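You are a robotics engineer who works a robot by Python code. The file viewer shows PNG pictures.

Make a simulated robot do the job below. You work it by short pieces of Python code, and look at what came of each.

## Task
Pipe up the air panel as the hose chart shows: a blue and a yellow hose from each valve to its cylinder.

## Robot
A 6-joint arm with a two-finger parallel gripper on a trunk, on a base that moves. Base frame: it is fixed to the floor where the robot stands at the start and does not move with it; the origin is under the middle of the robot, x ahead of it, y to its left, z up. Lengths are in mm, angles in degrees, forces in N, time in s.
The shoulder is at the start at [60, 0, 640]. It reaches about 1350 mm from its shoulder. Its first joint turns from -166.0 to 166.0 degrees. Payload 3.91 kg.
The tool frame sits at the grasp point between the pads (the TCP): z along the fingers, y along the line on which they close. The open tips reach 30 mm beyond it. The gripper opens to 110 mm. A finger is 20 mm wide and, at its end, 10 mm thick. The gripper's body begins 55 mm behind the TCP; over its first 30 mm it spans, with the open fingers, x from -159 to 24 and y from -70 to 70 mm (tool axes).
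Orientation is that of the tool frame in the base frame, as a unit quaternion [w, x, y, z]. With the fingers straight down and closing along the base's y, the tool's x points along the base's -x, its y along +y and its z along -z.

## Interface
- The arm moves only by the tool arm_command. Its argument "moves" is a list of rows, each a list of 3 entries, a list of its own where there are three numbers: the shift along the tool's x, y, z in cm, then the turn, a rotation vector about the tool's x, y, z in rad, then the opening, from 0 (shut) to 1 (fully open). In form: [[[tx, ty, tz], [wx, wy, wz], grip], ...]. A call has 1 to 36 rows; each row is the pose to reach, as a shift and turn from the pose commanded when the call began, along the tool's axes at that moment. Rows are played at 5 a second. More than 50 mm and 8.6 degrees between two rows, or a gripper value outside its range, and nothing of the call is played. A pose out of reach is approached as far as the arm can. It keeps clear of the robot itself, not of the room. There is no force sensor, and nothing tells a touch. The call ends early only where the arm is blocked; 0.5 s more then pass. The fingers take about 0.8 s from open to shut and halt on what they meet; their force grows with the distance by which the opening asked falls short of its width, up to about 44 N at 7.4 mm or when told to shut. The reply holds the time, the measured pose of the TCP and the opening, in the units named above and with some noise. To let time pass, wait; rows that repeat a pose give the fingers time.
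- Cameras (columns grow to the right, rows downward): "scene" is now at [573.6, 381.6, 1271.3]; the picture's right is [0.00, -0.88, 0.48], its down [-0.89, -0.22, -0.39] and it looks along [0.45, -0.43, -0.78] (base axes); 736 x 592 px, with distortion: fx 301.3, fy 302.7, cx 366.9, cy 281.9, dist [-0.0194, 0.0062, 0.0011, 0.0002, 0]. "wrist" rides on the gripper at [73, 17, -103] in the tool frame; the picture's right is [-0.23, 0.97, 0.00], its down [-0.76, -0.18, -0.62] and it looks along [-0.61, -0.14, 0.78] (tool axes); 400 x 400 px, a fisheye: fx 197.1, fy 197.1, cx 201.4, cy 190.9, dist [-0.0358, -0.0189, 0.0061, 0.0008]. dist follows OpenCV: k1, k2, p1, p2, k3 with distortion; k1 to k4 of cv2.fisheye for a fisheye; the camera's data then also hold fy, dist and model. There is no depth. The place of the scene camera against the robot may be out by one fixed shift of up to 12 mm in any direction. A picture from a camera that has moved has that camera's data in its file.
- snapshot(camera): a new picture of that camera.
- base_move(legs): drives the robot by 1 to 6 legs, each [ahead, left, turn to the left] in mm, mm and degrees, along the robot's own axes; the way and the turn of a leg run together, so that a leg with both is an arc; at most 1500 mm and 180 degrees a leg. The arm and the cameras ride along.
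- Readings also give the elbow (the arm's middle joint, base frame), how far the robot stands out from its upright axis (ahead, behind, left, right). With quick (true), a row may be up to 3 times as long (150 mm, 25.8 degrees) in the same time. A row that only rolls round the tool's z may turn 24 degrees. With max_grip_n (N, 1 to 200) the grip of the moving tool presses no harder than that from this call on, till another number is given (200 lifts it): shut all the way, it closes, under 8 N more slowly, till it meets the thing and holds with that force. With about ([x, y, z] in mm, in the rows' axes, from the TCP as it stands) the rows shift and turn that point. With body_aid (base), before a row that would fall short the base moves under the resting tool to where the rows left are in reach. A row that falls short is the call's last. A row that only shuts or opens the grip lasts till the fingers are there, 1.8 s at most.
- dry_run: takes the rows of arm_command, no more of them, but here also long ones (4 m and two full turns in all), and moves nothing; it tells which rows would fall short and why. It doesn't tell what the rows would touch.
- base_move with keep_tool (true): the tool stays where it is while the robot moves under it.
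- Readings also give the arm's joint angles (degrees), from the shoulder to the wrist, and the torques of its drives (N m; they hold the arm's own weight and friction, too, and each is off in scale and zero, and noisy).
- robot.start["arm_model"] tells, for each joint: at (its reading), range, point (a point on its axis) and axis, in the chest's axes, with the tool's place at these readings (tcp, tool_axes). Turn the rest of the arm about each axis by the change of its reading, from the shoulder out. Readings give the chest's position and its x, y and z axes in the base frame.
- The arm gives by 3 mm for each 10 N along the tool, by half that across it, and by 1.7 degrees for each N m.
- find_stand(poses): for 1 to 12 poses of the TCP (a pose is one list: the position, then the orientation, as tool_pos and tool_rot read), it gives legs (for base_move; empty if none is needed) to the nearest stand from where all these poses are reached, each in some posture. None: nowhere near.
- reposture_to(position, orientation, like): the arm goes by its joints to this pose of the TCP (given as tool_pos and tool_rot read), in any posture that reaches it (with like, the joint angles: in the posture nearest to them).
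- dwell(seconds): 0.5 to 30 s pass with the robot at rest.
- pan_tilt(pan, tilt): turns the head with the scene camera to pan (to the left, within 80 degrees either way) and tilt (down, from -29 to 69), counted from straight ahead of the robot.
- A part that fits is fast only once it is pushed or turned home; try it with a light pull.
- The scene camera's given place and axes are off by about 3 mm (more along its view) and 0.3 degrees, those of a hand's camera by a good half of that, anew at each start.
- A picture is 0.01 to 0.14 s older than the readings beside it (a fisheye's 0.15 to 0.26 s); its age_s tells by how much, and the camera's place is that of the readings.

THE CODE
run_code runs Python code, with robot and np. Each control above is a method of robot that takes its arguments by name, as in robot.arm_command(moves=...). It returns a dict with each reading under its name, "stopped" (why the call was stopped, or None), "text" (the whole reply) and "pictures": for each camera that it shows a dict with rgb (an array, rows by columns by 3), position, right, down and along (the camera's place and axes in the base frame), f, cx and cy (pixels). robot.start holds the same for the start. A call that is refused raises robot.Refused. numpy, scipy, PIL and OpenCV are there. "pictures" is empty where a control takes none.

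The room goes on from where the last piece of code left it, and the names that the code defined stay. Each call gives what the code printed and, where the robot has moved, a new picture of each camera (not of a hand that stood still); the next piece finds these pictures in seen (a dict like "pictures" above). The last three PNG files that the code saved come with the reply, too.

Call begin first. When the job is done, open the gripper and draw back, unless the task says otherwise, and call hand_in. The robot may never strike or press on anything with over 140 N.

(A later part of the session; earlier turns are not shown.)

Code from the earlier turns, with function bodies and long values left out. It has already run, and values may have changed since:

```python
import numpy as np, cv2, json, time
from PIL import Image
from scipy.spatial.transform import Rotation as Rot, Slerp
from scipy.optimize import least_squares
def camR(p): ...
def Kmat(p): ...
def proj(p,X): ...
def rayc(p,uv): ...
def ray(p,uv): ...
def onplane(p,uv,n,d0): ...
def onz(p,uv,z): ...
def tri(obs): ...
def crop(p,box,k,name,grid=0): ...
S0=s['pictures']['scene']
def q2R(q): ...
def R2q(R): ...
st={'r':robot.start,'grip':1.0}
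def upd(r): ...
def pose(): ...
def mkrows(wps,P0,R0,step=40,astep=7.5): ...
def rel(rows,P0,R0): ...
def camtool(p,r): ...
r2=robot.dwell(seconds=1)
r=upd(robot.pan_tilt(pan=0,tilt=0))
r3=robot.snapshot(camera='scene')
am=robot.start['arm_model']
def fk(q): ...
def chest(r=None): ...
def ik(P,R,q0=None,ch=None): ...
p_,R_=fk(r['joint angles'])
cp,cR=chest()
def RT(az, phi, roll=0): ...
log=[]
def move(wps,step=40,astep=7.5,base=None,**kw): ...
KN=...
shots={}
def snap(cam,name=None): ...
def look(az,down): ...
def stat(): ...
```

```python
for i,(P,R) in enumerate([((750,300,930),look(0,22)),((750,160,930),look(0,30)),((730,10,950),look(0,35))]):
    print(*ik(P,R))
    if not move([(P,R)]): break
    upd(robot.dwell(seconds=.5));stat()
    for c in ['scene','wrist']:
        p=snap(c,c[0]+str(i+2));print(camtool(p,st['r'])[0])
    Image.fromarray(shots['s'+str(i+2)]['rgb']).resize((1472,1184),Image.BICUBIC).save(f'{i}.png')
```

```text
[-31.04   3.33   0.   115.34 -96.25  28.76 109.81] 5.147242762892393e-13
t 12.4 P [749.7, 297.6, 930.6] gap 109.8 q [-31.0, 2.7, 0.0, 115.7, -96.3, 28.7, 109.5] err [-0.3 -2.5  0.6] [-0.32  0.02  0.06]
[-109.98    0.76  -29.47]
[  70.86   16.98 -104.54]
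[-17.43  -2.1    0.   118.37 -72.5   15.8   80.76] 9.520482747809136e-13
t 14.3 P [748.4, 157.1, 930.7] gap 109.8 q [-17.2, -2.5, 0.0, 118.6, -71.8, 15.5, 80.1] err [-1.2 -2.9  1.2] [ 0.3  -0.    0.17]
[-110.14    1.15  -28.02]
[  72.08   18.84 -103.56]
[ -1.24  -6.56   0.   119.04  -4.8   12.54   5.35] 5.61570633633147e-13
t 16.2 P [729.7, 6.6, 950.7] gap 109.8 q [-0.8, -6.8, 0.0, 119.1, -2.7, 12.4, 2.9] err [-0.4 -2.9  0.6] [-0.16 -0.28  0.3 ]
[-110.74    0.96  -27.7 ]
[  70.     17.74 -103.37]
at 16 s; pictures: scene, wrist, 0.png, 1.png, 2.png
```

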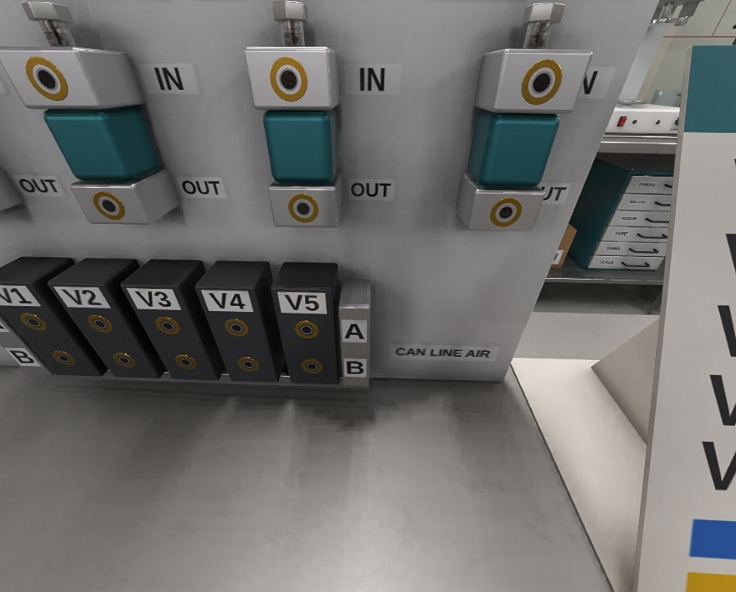

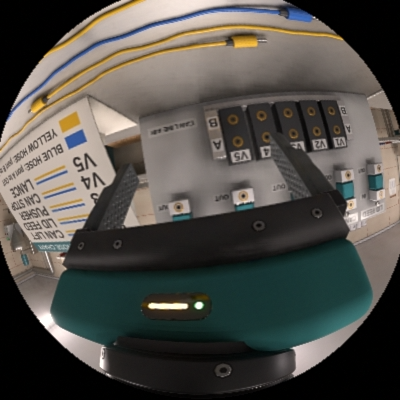

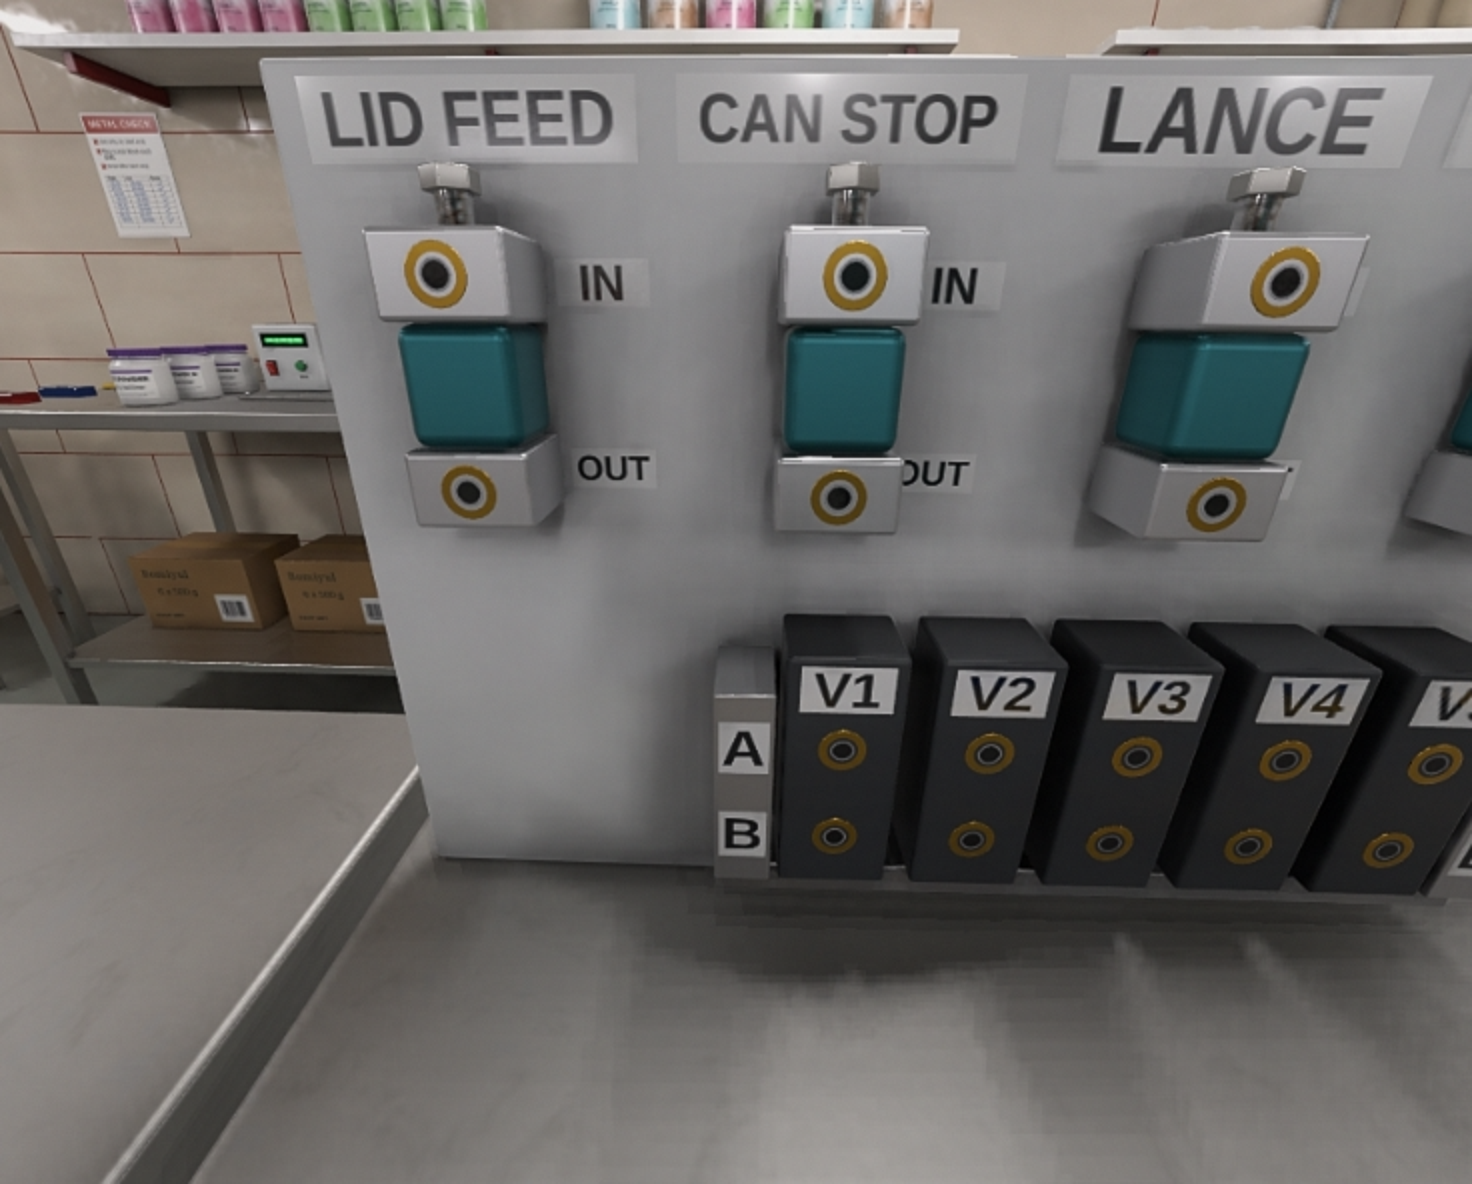

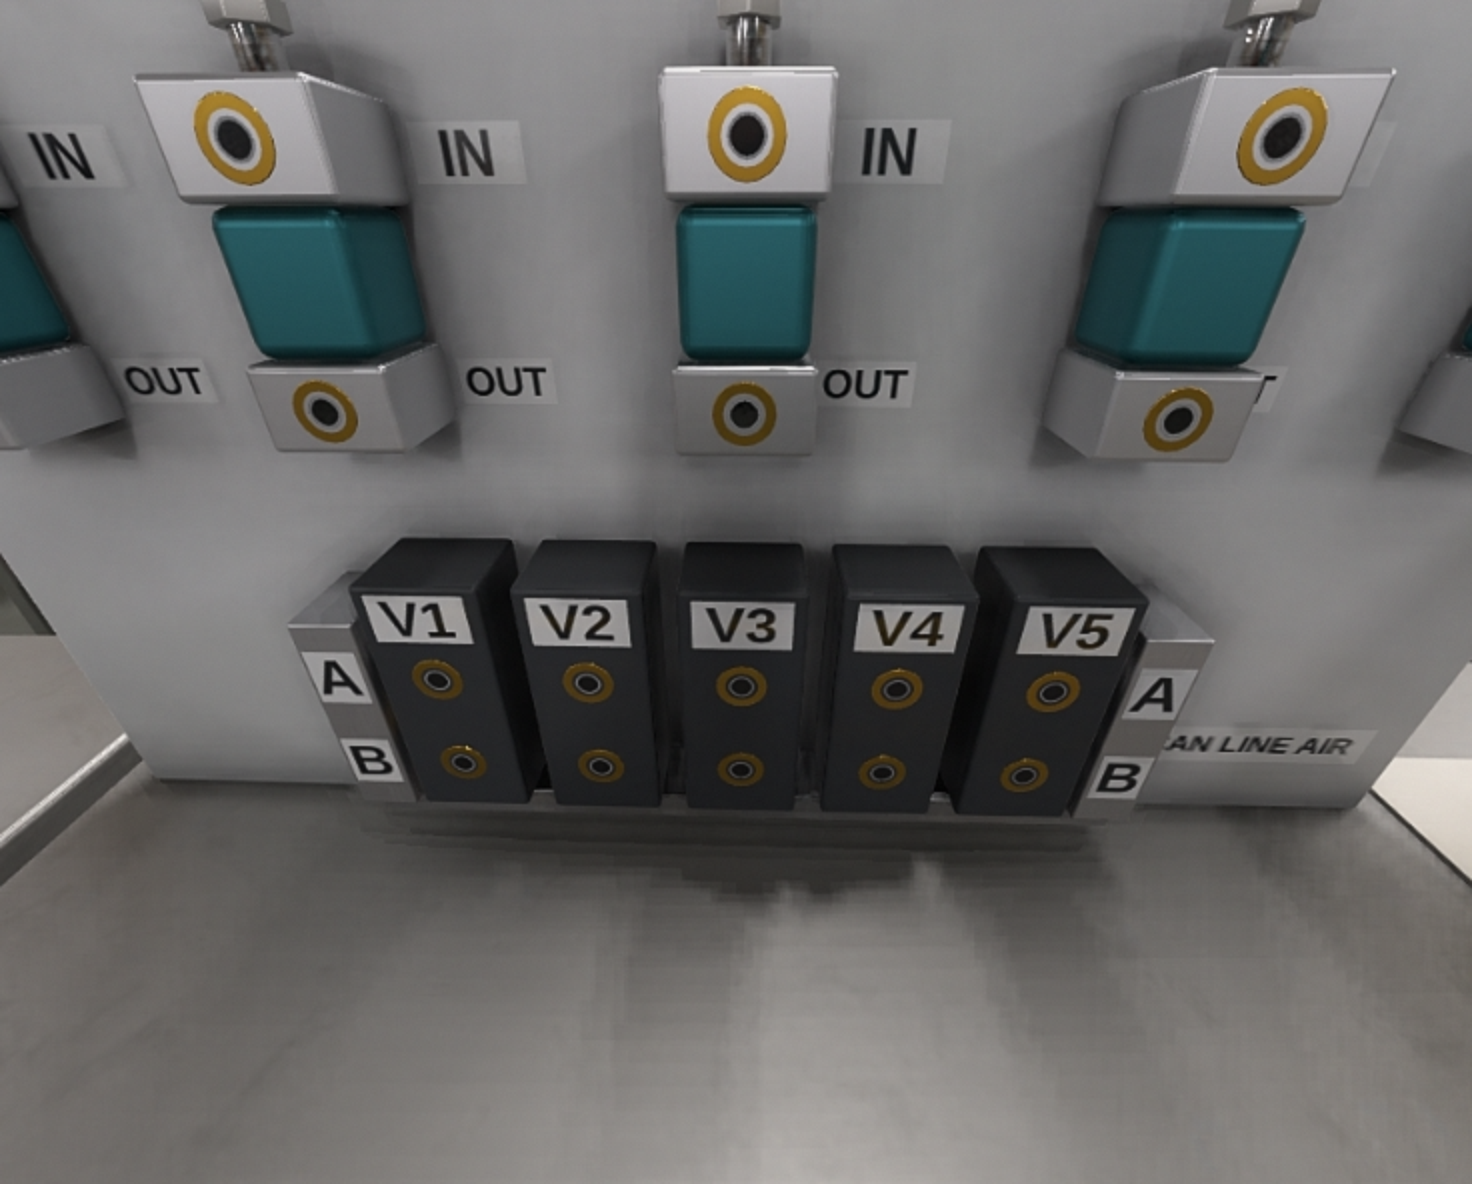

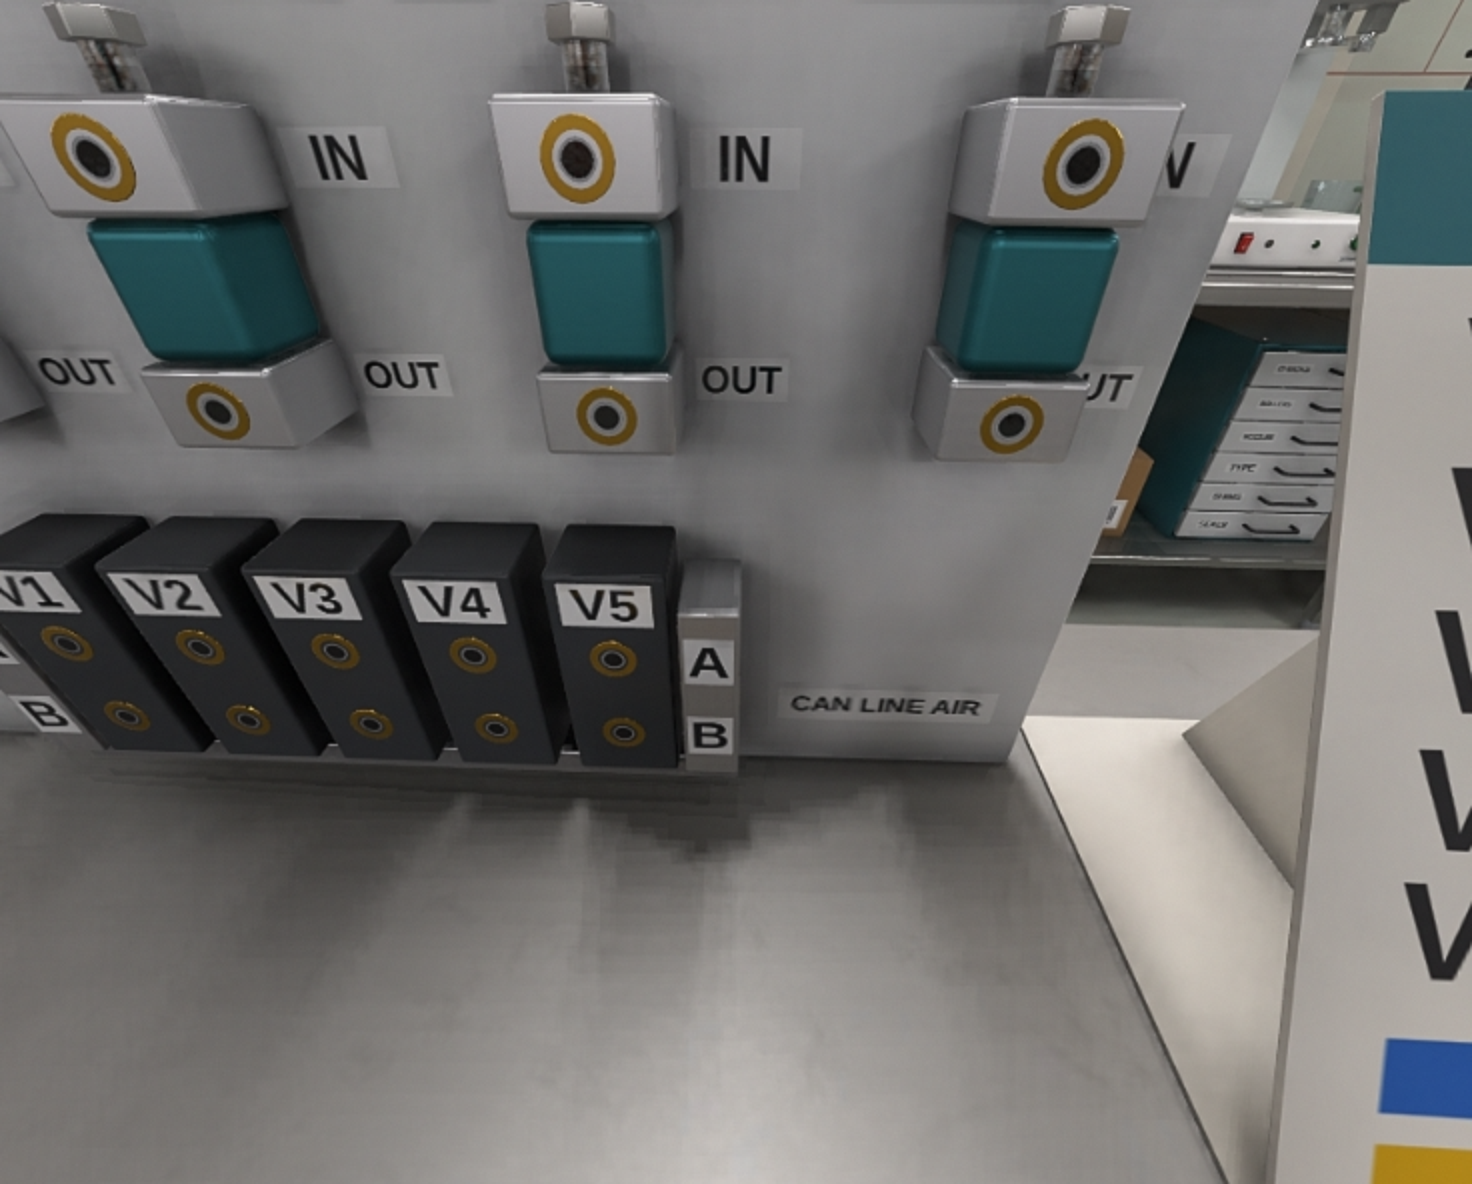

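```python
man={'s2':{'LF_I':(436,274),'LF_O':(468,492),'CS_I':(855,275),'CS_O':(838,497),'LA_I':(1285,282),'LA_O':(1216,504),'1A':(842,750),'1B':(834,836),'2A':(989,753),'2B':(971,839),'3A':(1136,756),'3B':(1109,843),'4A':(1285,760),'4B':(1248,846),'5A':(1435,763),'5B':(1388,850)},
's3':{'CS_I':(234,138),'CS_O':(325,411),'LA_I':(746,134),'LA_O':(744,414),'CL_I':(1283,136),'CL_O':(1178,419),'1A':(437,680),'1B':(463,762),'2A':(588,682),'2B':(600,766),'3A':(741,686),'3B':(740,769),'4A':(897,688),'4B':(882,772),'5A':(1053,691),'5B':(1024,775)},
's4':{'LA_I':(93,157),'LA_O':(218,411),'CL_I':(577,158),'CL_O':(606,416),'PU_I':(1083,163),'PU_O':(1011,424),'1A':(66,643),'1B':(127,716),'2A':(200,647),'2B':(247,720),'3A':(335,651),'3B':(370,724),'4A':(473,655),'4B':(496,728),'5A':(613,659),'5B':(623,733)},
's1':{'LF_I':(632,530),'LF_O':(636,638),'CS_I':(853,533),'CL_I':(1305,540),'CL_O':(1270,649)},
's0':{'LF_I':(548,125),'LF_O':(526,215),'PU_I':(1066,407),'PU_O':(1007,444)}}
shots['s0']=S0
ports={}
for n in sorted({k for v in man.values() for k in v}):
    X,e=tri([(shots[k],(np.array(v[n])+.5)/2-.5) for k,v in man.items() if n in v]);ports[n]=X;print(n,X,e)
def rect(p,C,e1,e2,half=14,res=0.25):
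    g=np.arange(-half,half+res/2,res);U,V=np.meshgrid(g,g)
    X=C+U.reshape(-1,1)*e1+V.reshape(-1,1)*e2
    uv=proj(p,X).astype(np.float32).reshape(len(g),len(g),2)
    return cv2.remap(p['rgb'],uv[...,0],uv[...,1],cv2.INTER_CUBIC)
EY=np.array([0.03,1,0]);EY/=np.linalg.norm(EY);EZ=np.array([0,0,1.])
T=[rect(shots[k],ports[n],-EY,-EZ,16) for k,n in [('s3','LA_I'),('s3','LA_O'),('s3','3A'),('s3','3B'),('w3','3A'),('w3','3B'),('w4','CL_O')]]
Image.fromarray(np.hstack(T)).resize((129*7*2,129*2)).save('a.png')
```

```text
1A [936.75 260.43 904.5 ] [0.8, 0.7, 1.0]
1B [936.84 260.61 864.41] [0.7, 0.4, 0.5]
2A [935.78 208.58 904.09] [0.8, 0.7, 0.7]
2B [935.38 208.96 864.26] [0.4, 0.5, 0.4]
3A [934.56 156.75 903.6 ] [0.5, 0.6, 0.5]
3B [934.12 157.06 863.84] [0.7, 0.6, 0.5]
4A [933.25 104.48 903.32] [0.8, 0.7, 0.4]
4B [932.95 104.78 863.46] [0.6, 0.6, 0.4]
5A [931.93  52.42 903.11] [0.5, 0.6, 0.3]
5B [931.5   52.78 863.04] [0.5, 0.6, 0.2]
CL_I [ 931.87   43.95 1055.09] [2.6, 2.4, 1.7]
CL_O [931.33  44.22 995.07] [0.9, 1.4, 1.0]
CS_I [ 937.89  268.07 1055.41] [0.8, 2.4, 1.1]
CS_O [938.09 268.08 995.67] [0.7, 0.8]
LA_I [ 934.75  155.82 1055.66] [2.2, 0.4, 2.8]
LA_O [934.7  156.13 995.58] [1.1, 0.6, 1.3]
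LF_I [ 943.47  380.97 1054.87] [1.7, 1.2, 1.3]
LF_O [943.88 381.55 994.11] [1.0, 1.0, 0.5]
PU_I [ 930.37  -68.9  1055.05] [2.2, 0.5]
PU_O [933.48 -70.25 992.56] [1.5, 0.5]
at 16 s; pictures: a.png
```

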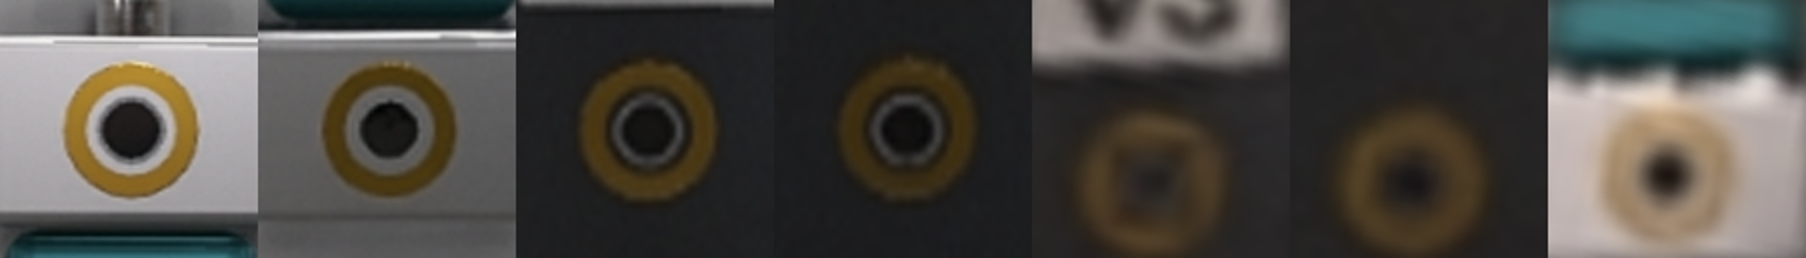

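```python
ok=move([((620,40,1060),look(0,55)),((500,100,1200),look(0,90))]);stat()
upd(robot.dwell(seconds=.5))
p=snap('scene','top0');snap('wrist','wtop0')
print(onz(p,[(0,330),(0,591),(735,591)],0))
```

```text
t 19.3 P [500.0, 98.9, 1200.9] gap 109.8 q [-12.6, -11.4, 0.0, 87.3, 0.2, 104.0, 12.8] err [ 0.  -1.1  0.9] [ 0.23  0.   -0.11]
[[  416.35  1627.04     0.  ]
 [ -651.47  1617.05     0.  ]
 [ -648.49 -1401.53     0.  ]]
at 20 s; pictures: scene, wrist
```

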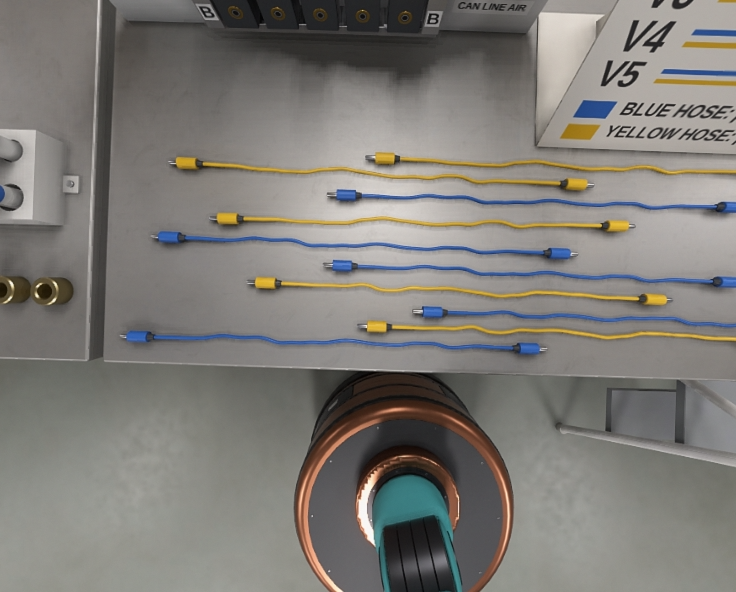

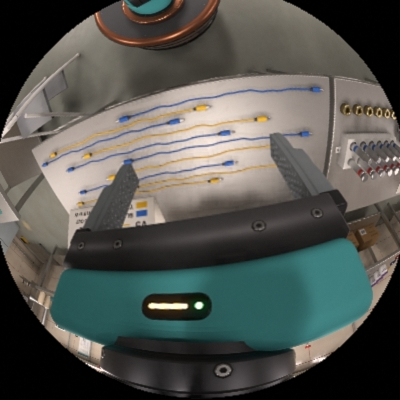

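```python
r=upd(robot.base_move(legs=[[50,560,0]]));print(r['text']);st['cmd']=None
print(ik((650,300,1200),RT(90,90)),ik((650,300,1200),RT(0,90),[20,0,0,80,0,90,150]))
```

```text
t: 22.9
tool_pos: [547.6, 661.0, 1200.7]
tool_rot: [-0.001, -0.001, 1.0, 0.001]
finger_gap: 109.8
joint angles: [-12.5, -11.5, 0.0, 87.4, 0.2, 104.0, 12.7]
joint torques: [-0.82, -8.78, -0.25, -28.82, -0.05, -0.09, -0.11]
elbow: [38.1, 545.0, 1231.1]
robot x, y, heading: [51.3, 558.9, 0.1]
stands out: [626.0, 305.0, 305.0, 305.0]
chest position: [110.9, 560.9, 639.5]
chest axes: [[1.0, 0.0033, -0.002], [-0.0033, 1.0, -0.0007], [0.002, 0.0007, 1.0]]
head pan, tilt: [0.0, -0.1]
(array([ 25.82,   3.21,   0.  ,  72.96,  -0.05, 103.82,  64.36]), 2.8717573581133366e-13) (array([ 25.83,   3.2 ,   0.  ,  72.97,  -0.05, 103.82, 154.35]), 3.9949239905937697e-13)
at 23 s; pictures: scene, wrist
```

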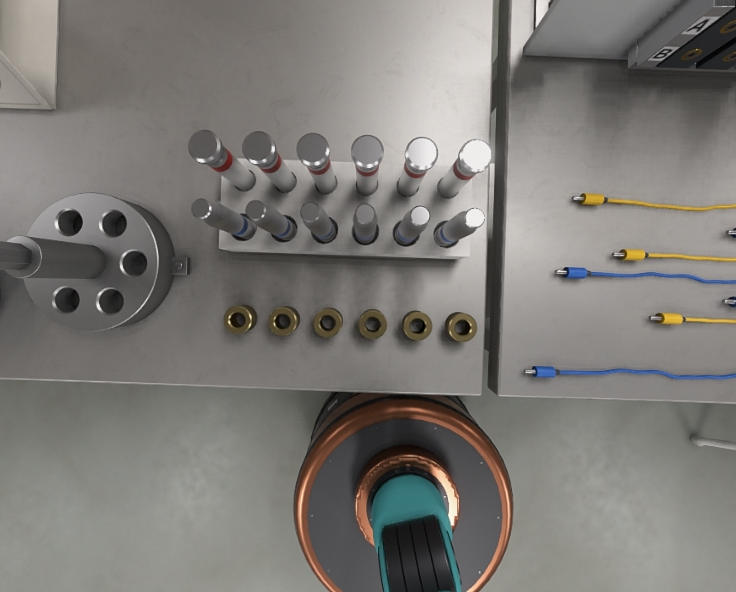

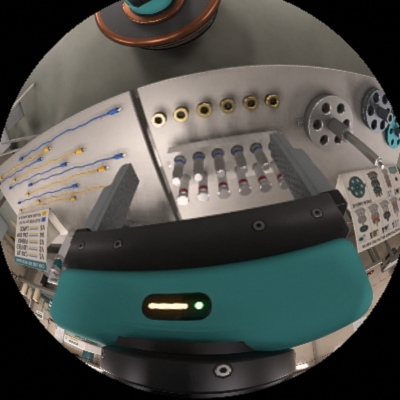

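```python
def sup():
    r=st['r'];P,R=pose();bx,by,h=r['robot x, y, heading'];h=np.radians(h)
    a=np.array([np.cos(h),np.sin(h),0]);l=np.array([-np.sin(h),np.cos(h),0]);d=P-[bx,by,0]
    so=r['stands out']
    return ('ahead n',R.T@a,round(so[0]-d@a,1),'right n',R.T@-l,round(so[3]+d@l,1))
move([((640,200,1200),look(0,90))]);stat();print(sup())
for pan,tilt in [(0,10),(0,20),(0,24)]:
    r=upd(robot.pan_tilt(pan=pan,tilt=tilt));print(r['head pan, tilt'],'cut' in r['text'],sup())
for dn in [75,60,50,40]:
    move([((680,200,1200),look(0,dn))]);print(dn,sup())
p=snap('scene');print(*camtool(p,st['r']))
```

```text
t 26.6 P [639.5, 198.8, 1199.9] gap 109.8 q [34.5, 7.3, 0.0, 67.7, 0.2, 105.0, -34.4] err [-0.5 -1.2 -0.1] [0.23 0.11 0.11]
('ahead n', array([-1., -0., -0.]), np.float64(128.4), 'right n', array([ 0., -1., -0.]), np.float64(72.3))
[0.0, 10.0] False ('ahead n', array([-1., -0., -0.]), np.float64(123.3), 'right n', array([ 0., -1., -0.]), np.float64(72.3))
[0.0, 20.0] False ('ahead n', array([-1., -0., -0.]), np.float64(118.3), 'right n', array([ 0., -1., -0.]), np.float64(72.3))
[0.0, 23.9] False ('ahead n', array([-1., -0., -0.]), np.float64(116.3), 'right n', array([ 0., -1., -0.]), np.float64(72.3))
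75 ('ahead n', array([-0.97,  0.  ,  0.26]), np.float64(86.2), 'right n', array([-0., -1., -0.]), np.float64(72.3))
60 ('ahead n', array([-0.87,  0.  ,  0.49]), np.float64(61.6), 'right n', array([-0., -1., -0.]), np.float64(73.3))
50 ('ahead n', array([-0.77, -0.  ,  0.64]), np.float64(47.9), 'right n', array([ 0., -1.,  0.]), np.float64(73.1))
40 ('ahead n', array([-0.64,  0.01,  0.76]), np.float64(32.9), 'right n', array([-0.01, -1.  ,  0.  ]), np.float64(72.9))
[-66.58  -1.   -25.73] [[ 0.    0.91  0.41]
 [-1.    0.   -0.  ]
 [-0.   -0.41  0.91]]
at 34 s; pictures: scene, wrist
```

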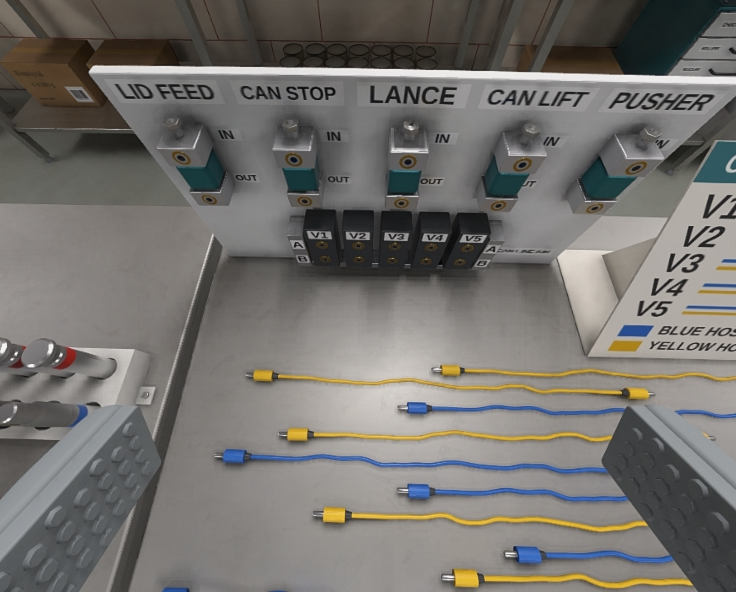

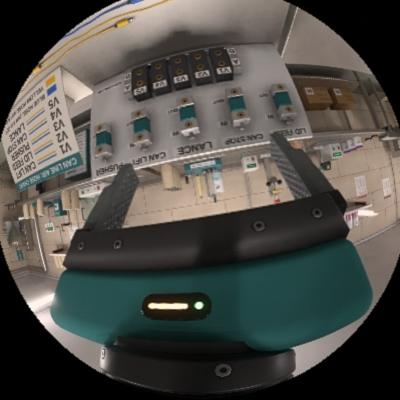

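```python
move([((640,200,1200),look(0,90)),((640,200,1200),RT(90,90)),((640,200,1200),RT(0,90))]);stat();print(90,sup())
for ph in [80,72,66,60]:
    move([((660,200,1200),RT(0,ph))]);print(ph,sup())
stat()
```

```text
t 40.2 P [639.4, 198.5, 1199.7] gap 109.8 q [34.5, 7.3, 0.0, 67.8, 0.0, 104.9, 145.7] err [-0.6 -1.5 -0.3] [ 0.11  0.11 -0.11]
90 ('ahead n', array([ 1., -0., -0.]), np.float64(102.5), 'right n', array([ 0.,  1., -0.]), np.float64(72.0))
80 ('ahead n', array([ 0.98, -0.  ,  0.17]), np.float64(82.3), 'right n', array([ 0.  ,  1.  , -0.01]), np.float64(71.6))
72 ('ahead n', array([ 0.95, -0.  ,  0.31]), np.float64(63.2), 'right n', array([0., 1., 0.]), np.float64(71.1))
66 ('ahead n', array([ 0.91, -0.  ,  0.41]), np.float64(47.1), 'right n', array([-0.,  1.,  0.]), np.float64(71.3))
60 ('ahead n', array([ 0.86, -0.01,  0.5 ]), np.float64(29.5), 'right n', array([0.01, 1.  , 0.  ]), np.float64(72.2))
t 43.6 P [662.4, 197.8, 1200.6] gap 109.8 q [39.1, -0.3, 0.0, 79.7, 18.9, 76.8, 140.9] err [ 2.4 -2.2  0.6] [ 0.06 -0.27 -0.22]
at 44 s; pictures: scene, wrist
```

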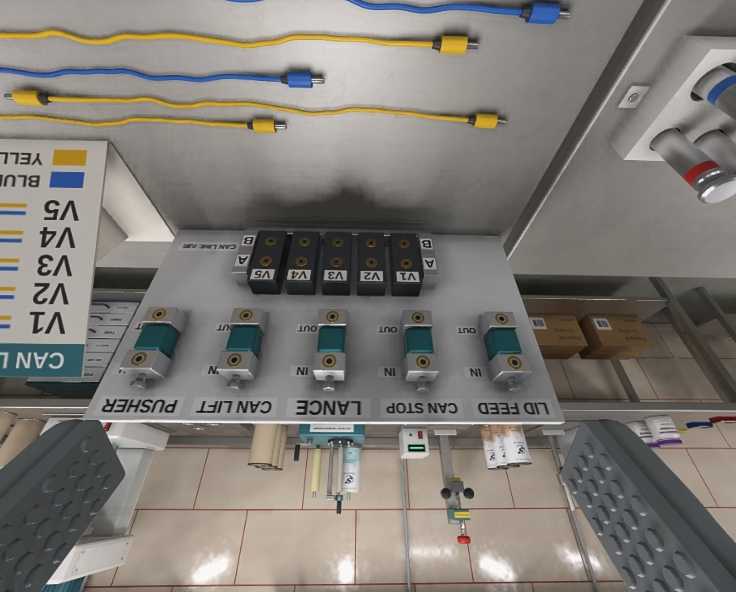

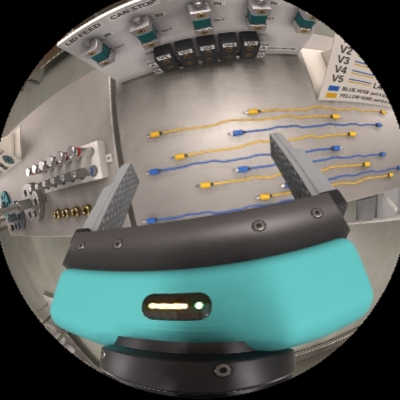

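```python
D=[]
for az,ph in [(0,75),(-12,75),(-22,75),(12,75),(25,75),(40,75),(25,64),(12,64),(0,64),(-12,64),(-20,64)]:
    if not move([((640,180,1200),RT(az,ph))]): break
    x=sup();D.append((x[1],x[2]));print(az,ph,x[1],x[2],st['r']['joint angles'][6])
```

```text
0 75 [ 0.97 -0.01  0.26] 69.0 142.8
-12 75 [ 0.95 -0.2   0.25] 64.3 154.8
-22 75 [ 0.89 -0.38  0.24] 59.1 165.7
12 75 [0.95 0.21 0.25] 70.5 130.3
25 75 [0.87 0.42 0.24] 67.8 117.3
40 75 [0.74 0.64 0.2 ] 67.4 102.8
25 64 [0.81 0.42 0.4 ] 47.4 114.8
12 64 [0.88 0.2  0.43] 43.5 127.3
0 64 [ 0.9  -0.01  0.44] 41.4 139.8
-12 64 [ 0.88 -0.21  0.43] 36.8 152.7
-20 64 [ 0.84 -0.35  0.41] 43.3 161.7
at 54 s; pictures: scene, wrist
```

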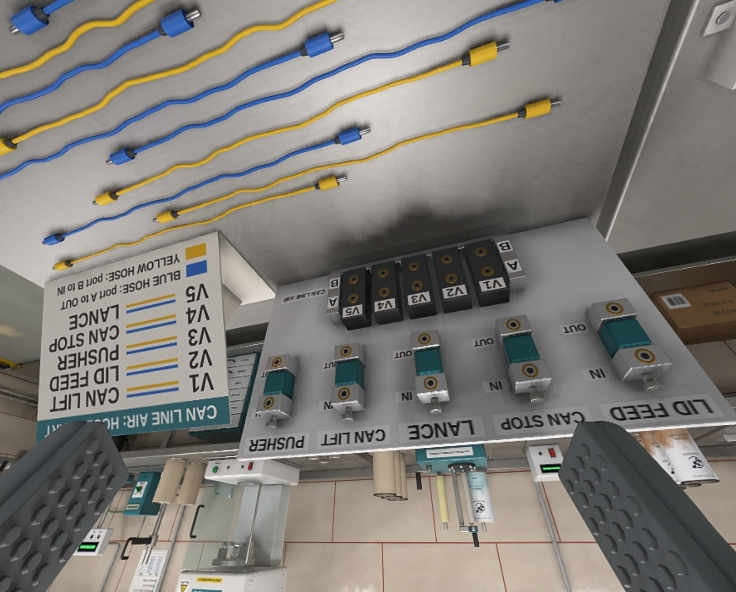

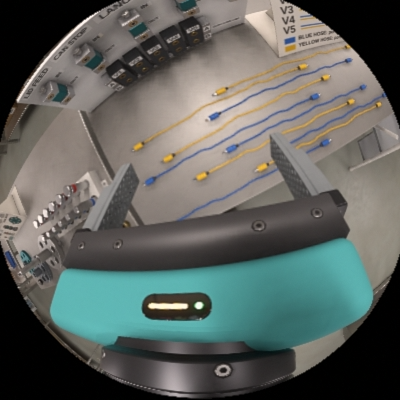

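```python
cal=[]
def pair(name=None,dw=0.5):
    upd(robot.dwell(seconds=dw))
    a=snap('scene');b=snap('wrist');d={'s':a,'w':b,'P':a['P'],'R':a['R'],'gap':st['r']['finger_gap'],'cmd':st.get('cmd')}
    if name: shots[name]=d
    return d
poses=[((760,200,1100),RT(0,65)),((830,260,1040),RT(-1.4,65)),((830,150,1040),RT(-1.4,55,10)),((820,40,1020),RT(10,65)),((840,60,940),RT(-1.4,65,12)),
((850,150,910),RT(-1.4,65,0)),((840,250,920),RT(-1.4,65,-10)),((780,270,950),RT(-10,55,0)),((760,100,930),RT(20,60,0)),((740,160,960),RT(0,50,-20))]
for P,R in poses:
    q,e=ik(P,R);print(q,round(e,1))
    assert e<1 and abs(q[6])<170 and abs(q[5])<113
for P,R in poses:
    if not move([(P,R)]): break
    cal.append(pair());stat()
Image.fromarray(np.hstack([cal[i]['s']['rgb'] for i in (1,5)])).save('a.png')
Image.fromarray(np.hstack([cal[i]['w']['rgb'] for i in (1,4,5,6)])).save('b.png')
```

```text
[ 32.53   7.3    0.    80.71  13.72  70.91 145.54] 0.0
[ 25.15  10.08   0.    83.54  10.74  63.56 153.56] 0.0
[ 35.94  14.38   0.    80.    29.58  62.92 140.41] 0.0
[ 40.61  22.82   0.    67.91  19.75  73.59 126.55] 0.0
[ 39.91  24.4    0.    74.3   25.81  69.63 137.7 ] 0.0
[ 31.99  18.     0.    86.48  15.1   54.48 143.05] 0.0
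[ 23.14  11.24   0.    94.95   0.53  46.93 155.92] 0.0
[ 25.89   2.97   0.   103.47  13.71  40.32 156.42] 0.0
[ 41.83  15.1    0.    89.26  29.34  63.47 107.81] 0.0
[ 34.77   2.24   0.   105.38  17.12  30.12 126.49] 0.0
t 56.3 P [760.0, 198.3, 1101.2] gap 109.8 q [32.8, 7.2, 0.0, 80.6, 13.9, 71.0, 145.6] err [0.2 0.  0.8] [ 0.05 -0.07 -0.22]
t 58.0 P [831.3, 256.5, 1039.9] gap 109.8 q [25.5, 10.0, 0.0, 83.3, 11.1, 63.7, 153.1] err [ 0.  -3.5  1.9] [ 0.07 -0.18  0.01]
t 59.6 P [829.1, 148.6, 1041.1] gap 109.8 q [36.2, 14.2, 0.0, 80.0, 30.0, 62.9, 140.3] err [-0.8 -1.1  1.4] [ 0.1  -0.28 -0.14]
t 61.2 P [820.3, 38.9, 1019.9] gap 109.8 q [40.8, 22.8, 0.0, 67.7, 20.0, 74.0, 126.7] err [-0.6 -1.9  0.2] [0.34 0.22 0.07]
t 62.8 P [838.4, 59.2, 940.0] gap 109.8 q [40.2, 24.1, 0.0, 74.5, 26.3, 69.7, 137.4] err [-1.1 -1.   0.4] [ 0.21 -0.28 -0.16]
t 64.4 P [852.2, 148.4, 910.7] gap 109.8 q [32.3, 17.8, 0.0, 86.4, 15.5, 54.7, 142.7] err [ 2.2 -1.7  0.4] [ 0.05 -0.07  0.12]
t 66.0 P [840.5, 248.2, 920.5] gap 109.8 q [23.5, 11.0, 0.0, 94.9, 1.2, 47.1, 155.4] err [ 0.5 -2.1  0.1] [ 0.22  0.06 -0.07]
t 67.7 P [779.8, 269.1, 949.6] gap 109.8 q [26.2, 2.8, 0.0, 103.5, 13.8, 40.3, 156.3] err [-0.1 -0.7 -0.6] [-0.05  0.06 -0.13]
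t 69.9 P [760.3, 97.6, 930.1] gap 109.8 q [42.1, 15.0, 0.0, 89.2, 29.9, 63.6, 107.4] err [ 0.2 -2.2  0.4] [ 0.06 -0.38  0.04]
t 71.8 P [740.9, 157.1, 960.4] gap 109.8 q [35.1, 2.3, 0.0, 105.1, 17.7, 30.6, 126.1] err [ 1.2 -3.2  0. ] [ 0.29  0.1  -0.08]
at 72 s; pictures: scene, wrist, a.png, b.png
```

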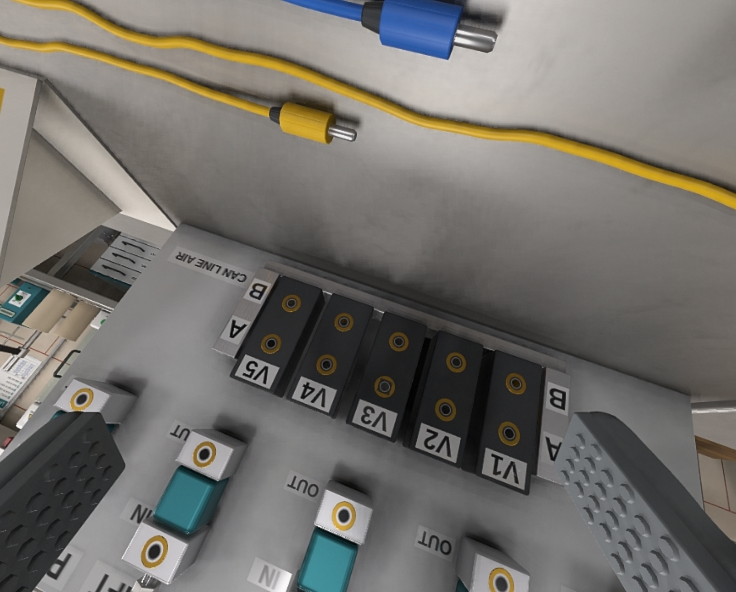

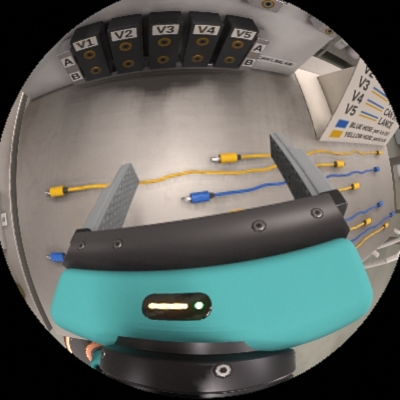

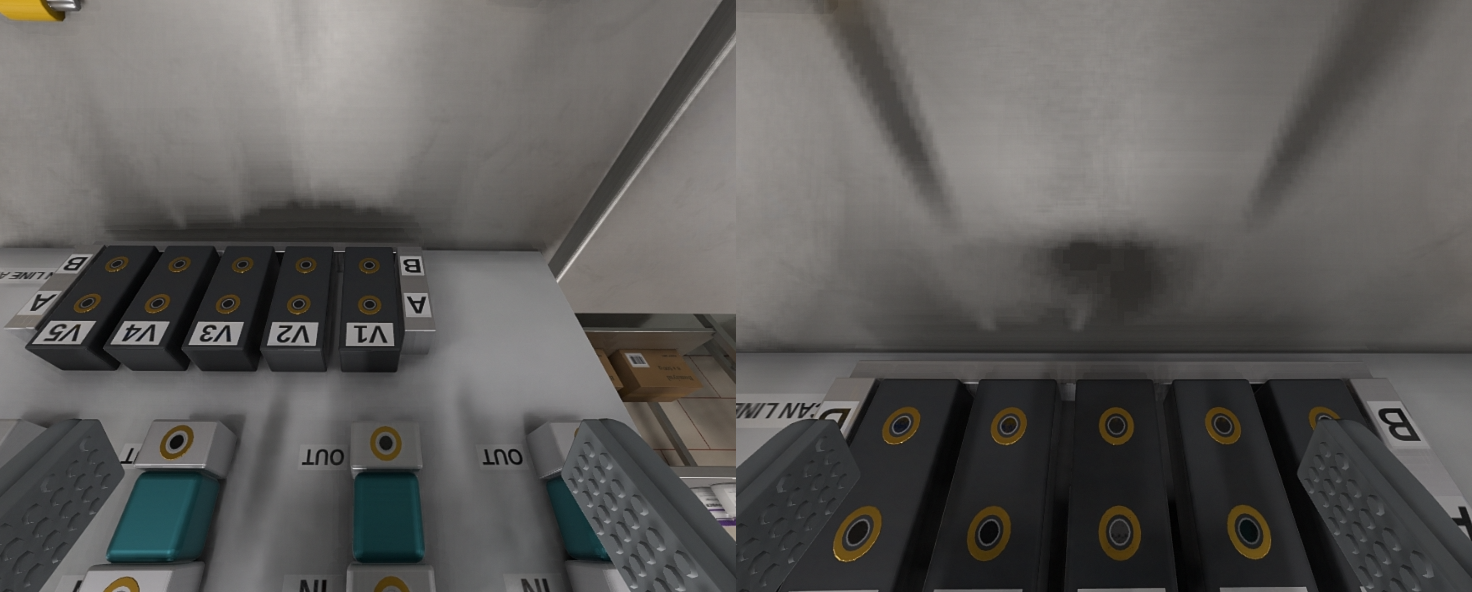

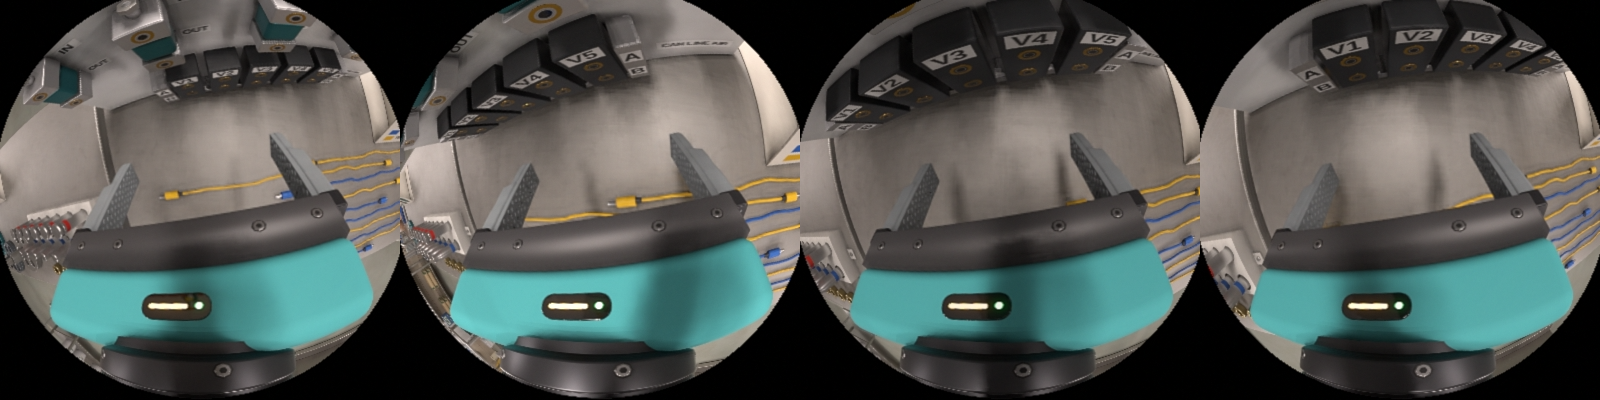

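```python
from scipy import ndimage as ndi
CY={'LF':224,'CS':112,'LA':0,'CL':-112,'PU':-224}
def portlocal(dims=(52,40,112,60,91.8,0)):
    sv,dv,sc,dc,hz,dx=dims;L={}
    for i in range(5):
        L[f'{i+1}A']=np.array([0,(2-i)*sv,0.]);L[f'{i+1}B']=np.array([0,(2-i)*sv,-dv])
    for k,y in CY.items():
        L[k+'_O']=np.array([dx,y/112*sc,hz]);L[k+'_I']=np.array([dx,y/112*sc,hz+dc])
    return L
PN={'C':np.array([934.5,156.6,903.7]),'R':Rot.from_euler('z',-1.4,degrees=True).as_matrix(),'L':portlocal()}
def port(n): return PN['C']+PN['R']@PN['L'][n]
def chroma(I):
    I=I.astype(np.float32);return (0.6*I[...,0]+0.4*I[...,1]-I[...,2])
def findring(p,C,Rp=None,search=9,res=0.25,dbg=None):
    Rp=PN['R'] if Rp is None else Rp
    e1,e2,nrm=-Rp[:,1],-Rp[:,2],Rp[:,0]
    v=C-p['position'];dist=np.linalg.norm(v);cosg=v@nrm/dist
    if cosg<0.15 or v@p['along']/dist<0.3: return None
    half=search+11
    uv=proj(p,[C+a*9*e1+b*9*e2 for a,b in((1,0),(-1,0),(0,1),(0,-1))]);H,W=p['rgb'].shape[:2]
    if (uv<1).any() or (uv[:,0]>W-2).any() or (uv[:,1]>H-2).any(): return None
    if p['model']=='fisheye' and np.hypot(uv[:,0]-p['cx'],uv[:,1]-p['cy']).max()>205: return None
    I=rect(p,C,e1,e2,half,res);c=chroma(I)
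    g=np.arange(-11,11+res/2,res);U,V=np.meshgrid(g,g);rr=np.hypot(U,V)
    px1=18/np.linalg.norm(uv[0]-uv[1]);px2=18/np.linalg.norm(uv[2]-uv[3])
    T=((rr>5.6)&(rr<8.4)).astype(np.float32);T=ndi.gaussian_filter(T,(0.8*px2/res,0.8*px1/res))
    m=cv2.matchTemplate(c,T,cv2.TM_CCOEFF_NORMED);iy,ix=np.unravel_index(m.argmax(),m.shape)
    if not(0<iy<m.shape[0]-1 and 0<ix<m.shape[1]-1): return None
    sx=0.5*(m[iy,ix-1]-m[iy,ix+1])/(m[iy,ix-1]-2*m[iy,ix]+m[iy,ix+1]);sy=0.5*(m[iy-1,ix]-m[iy+1,ix])/(m[iy-1,ix]-2*m[iy,ix]+m[iy+1,ix])
    du=(ix+sx)*res-search;dv=(iy+sy)*res-search
    X=C+du*e1+dv*e2
    return dict(uv=proj(p,X)[0],score=float(m[iy,ix]),d=(du,dv),px=(px1,px2),I=I)
for i,d in enumerate(cal):
    for c in 'sw':
        p=d[c];p['obs']={}
        for n in PN['L']:
            o=findring(p,port(n),search=12)
            if o and o['score']>0.8: p['obs'][n]=o
        if p['obs']:
            dd=np.array([o['d'] for o in p['obs'].values()]);print(i,c,len(dd),np.median(dd,0),dd.std(0),np.round(np.mean([o['score'] for o in p['obs'].values()]),2))
```

```text
0 s 18 [ 5.02 -0.2 ] [0.73 0.56] 0.96
0 w 5 [-5.05 -2.66] [2.78 1.12] 0.86
1 s 12 [4.38 0.11] [0.74 0.61] 0.96
1 w 3 [-2.53 -6.32] [3.21 1.72] 0.89
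2 s 14 [4.47 0.82] [0.4  0.63] 0.97
2 w 6 [-2.79 -2.5 ] [3.66 3.31] 0.86
3 s 12 [ 5.03 -0.26] [1.09 0.51] 0.96
3 w 2 [-4.65 -1.77] [2.19 0.71] 0.92
4 s 10 [4.39 0.57] [0.75 0.2 ] 0.98
4 w 3 [-2.01 -1.  ] [3.5  2.41] 0.89
5 s 8 [3.96 0.18] [0.32 0.11] 0.98
5 w 5 [-2.76 -5.41] [3.48 1.57] 0.87
6 s 8 [ 3.72 -0.27] [0.7  0.12] 0.97
6 w 4 [-4.89 -5.58] [2.96 1.63] 0.87
7 s 10 [4.44 0.55] [0.88 0.17] 0.97
7 w 8 [-5.63 -3.09] [1.83 1.01] 0.89
8 s 10 [5.42 0.14] [0.62 0.13] 0.98
8 w 9 [-2.36 -0.09] [2.22 0.94] 0.91
9 s 14 [ 4.3  -0.05] [0.63 0.43] 0.98
9 w 10 [-5.5   1.51] [1.37 0.63] 0.89
at 72 s; pictures: none, as the robot has not moved
```

```python
def orth(M):
    U,_,Vt=np.linalg.svd(M);return U@Vt
NOM={}
for c in 'sw':
    ts=np.array([d['R'].T@(d[c]['position']-d['P']) for d in cal]);Rs=[d['R'].T@orth(camR(d[c])) for d in cal]
    Rm=orth(np.mean(Rs,0));NOM[c]=(ts.mean(0),Rm)
    print(c,ts.mean(0),ts.std(0),np.degrees(np.array([Rot.from_matrix(r_@Rm.T).as_rotvec() for r_ in Rs])).std(0))
def rv(v): return Rot.from_rotvec(v).as_matrix()
def withpose(p,pos,Rc):
    q=dict(p);q['position']=pos;q['right'],q['down'],q['along']=Rc.T;return q
def toolest(d):
    # mean of the three pose reports
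    Ps=[d['P']];Rs=[d['R']]
    for c in 'sw':
        t,Rm=NOM[c];R_=orth(camR(d[c]))@Rm.T;Rs.append(R_);Ps.append(d[c]['position']-R_@t)
    return np.mean(Ps,0),orth(np.mean(Rs,0)),Ps,Rs
def BA(cal,sp=0.8,sr=0.15):
    n=len(cal);T0=[toolest(d)[:2] for d in cal]
    def unpack(x):
        HE={c:(NOM[c][0]+x[6*i:6*i+3],rv(np.radians(x[6*i+3:6*i+6]))@NOM[c][1]) for i,c in enumerate('sw')}
        C=np.array([934.5,152.6,903.7])+x[12:15];Rp=rv(np.radians(x[15:18]))@Rot.from_euler('z',-1.4,degrees=True).as_matrix()
        dims=np.array([52,40,112,60,92,0])+x[18:24]
        T=[(T0[i][0]+x[24+6*i:27+6*i],rv(np.radians(x[27+6*i:30+6*i]))@T0[i][1]) for i in range(n)]
        return HE,C,Rp,dims,T
    def f(x,rep=False):
        HE,C,Rp,dims,T=unpack(x);L=portlocal(dims);out=[];rp={'s':[],'w':[]}
        for d,(P,R) in zip(cal,T):
            for c in 'sw':
                ob=d[c]['obs']
                if not ob: continue
                q=withpose(d[c],P+R@HE[c][0],R@HE[c][1])
                e=proj(q,[C+Rp@L[k] for k in ob])-np.array([o['uv'] for o in ob.values()])
                out.append(e.ravel()/(0.2 if c=='s' else 0.25));rp[c].append(e.ravel())
        if rep: return {c:np.concatenate(v) for c,v in rp.items()}
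        out+= [x[0:3]/4,x[3:6]/0.5,x[6:9]/3,x[9:12]/0.4,x[18:24]/1.0,(x[24:].reshape(-1,6)/np.array([sp]*3+[sr]*3)).ravel()]
        return np.concatenate(out)
    o=least_squares(f,np.zeros(24+6*n),loss='soft_l1',f_scale=2.5)
    e=f(o.x,True);print({c:(len(v),v.std().round(3),np.abs(v).max().round(2)) for c,v in e.items()})
    print('HE',o.x[:6],o.x[6:12]);print('pose dev',o.x[24:].reshape(-1,6).std(0))
    return unpack(o.x),o.x
(HE,C,Rp,dims,T),xx=BA(cal)
print(C,Rot.from_matrix(Rp).as_euler('xyz',degrees=True),dims)
for d,(P,R) in zip(cal,T):
    _,_,Ps,Rs=toolest(d);print(*[p_-P for p_ in Ps],d['cmd'][0]-P,np.degrees(Rot.from_matrix(d['R']@R.T).as_rotvec()))
```

```text
s [-66.3   -0.01 -26.66] [0.8  0.53 0.55] [0.08 0.06 0.06]
w [  73.66   16.82 -104.26] [0.9  1.07 0.98] [0.1  0.09 0.06]
{'s': (232, np.float64(0.114), np.float64(0.53)), 'w': (110, np.float64(0.442), np.float64(1.48))}
HE [ 2.37 -3.14  4.17  0.16 -0.04 -0.22] [ 0.07  2.83 -1.91 -0.36 -0.16 -0.12]
pose dev [0.46 0.33 0.3  0.04 0.07 0.1 ]
[938.11 156.57 900.87] [-0.06 -0.07 -1.78] [ 51.96  39.99 111.93  59.93  91.91   0.09]
[-0.4  -0.65  0.83] [ 0.15 -0.03  0.19] [0.38 0.19 0.13] [-0.4   1.05 -0.37] [ 0.02 -0.03 -0.05]
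[ 0.23 -0.69 -0.5 ] [0.16 0.11 0.06] [0.29 0.69 0.53] [-1.07  2.81 -0.4 ] [ 0.07 -0.08 -0.07]
[-1.48  0.76  0.54] [-0.16  0.23  0.29] [ 0.09  0.07 -0.63] [-0.58  2.16 -0.56] [-0.12 -0.15 -0.15]
[0.07 0.9  0.17] [ 0.09  0.23 -0.02] [ 0.27 -0.82 -0.08] [-0.23  2.    0.27] [-0.05  0.11 -0.08]
[-1.26  0.73 -0.5 ] [-0.17  0.19  0.08] [-0.09  0.66  0.6 ] [ 0.34  1.53 -0.5 ] [ 0.09  0.   -0.06]
[ 1.87  0.11 -0.41] [-0.    0.16 -0.15] [-0.32  0.83  0.46] [-0.33  1.71 -1.11] [-0.08  0.02 -0.03]
[ 1.31  0.16 -0.04] [ 0.26  0.13 -0.26] [ 0.61 -0.35 -0.69] [ 0.81  1.96 -0.54] [-0.07  0.15 -0.03]
[-0.97  0.04  0.51] [-0.89 -0.61  0.33] [-0.57 -1.02  0.72] [-0.77  0.94  0.91] [0.07 0.05 0.32]
[ 0.11 -0.39 -0.07] [ 0.25 -0.15 -0.01] [ 0.34 -0.38 -0.3 ] [-0.19  2.01 -0.17] [-0.   -0.02  0.09]
[ 0.38 -0.83 -0.4 ] [ 0.15 -0.23 -0.54] [-0.79 -0.   -0.85] [-0.52  2.07 -0.8 ] [ 0.06 -0.05  0.06]
at 72 s; pictures: none, as the robot has not moved
```

```python
PN.update(C=C,R=Rp,L=portlocal(dims))
def truepose(d):
    R_=orth(camR(d['s']))@NOM['s'][1].T;return d['s']['position']-R_@NOM['s'][0],R_
def cams(d,PR=None):
    P,R=PR or truepose(d);return {c:withpose(d[c],P+R@HE[c][0],R@HE[c][1]) for c in 'sw'}
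def toolcams(d): return cams(d,(np.zeros(3),np.eye(3)))
def draw(I,p,box,k,pts,col=(255,0,0),closed=False,dot=False):
    uv=(proj(p,pts)-box[:2]+.5)*k-.5
    if dot:
        for u in uv: cv2.drawMarker(I,(int(round(u[0])),int(round(u[1]))),col,cv2.MARKER_CROSS,9,1)
    else: cv2.polylines(I,[np.round(uv*16).astype(np.int32)],closed,col,1,cv2.LINE_AA,4)
def seg(pts,n=8):
    pts=np.array(pts,float);return np.concatenate([np.linspace(a,b,n) for a,b in zip(pts[:-1],pts[1:])])
def fingerplot(d,name):
    tc=toolcams(d);g=d['gap']/2;out=[]
    for c,box,k in (('s',(217,370,517,592),3),('w',(150,120,261,231),6)):
        I=crop(tc[c],box,k,None,20)
        for sg in (1,-1):
            draw(I,tc[c],box,k,seg([(-10,sg*g,-10),(-10,sg*g,30),(10,sg*g,30),(10,sg*g,-10)]))
            draw(I,tc[c],box,k,seg([(-10,sg*g,30),(-10,sg*(g+10),30),(10,sg*(g+10),30),(10,sg*g,30)]),(0,255,0))
        out.append(I)
    Image.fromarray(np.hstack(out)).save(name)
move([((700,200,960),RT(0,80),0.18)]);f1=pair('f18',1.0);stat();fingerplot(f1,'a.png')
move([((700,200,960),RT(0,80),0.0)]);f0=pair('f0',1.0);stat();fingerplot(f0,'b.png')
```

```text
t 74.2 P [701.0, 197.0, 959.5] gap 20.2 q [33.4, 6.6, 0.0, 94.3, 6.1, 70.7, 145.1] err [ 0.7 -2.8 -0.3] [0.11 0.02 0.01]
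t 75.9 P [701.0, 197.1, 959.5] gap 0.1 q [33.4, 6.6, 0.0, 94.3, 6.1, 70.8, 145.1] err [ 1.  -2.9  0. ] [0.32 0.02 0.26]
at 76 s; pictures: scene, wrist, a.png, b.png
```

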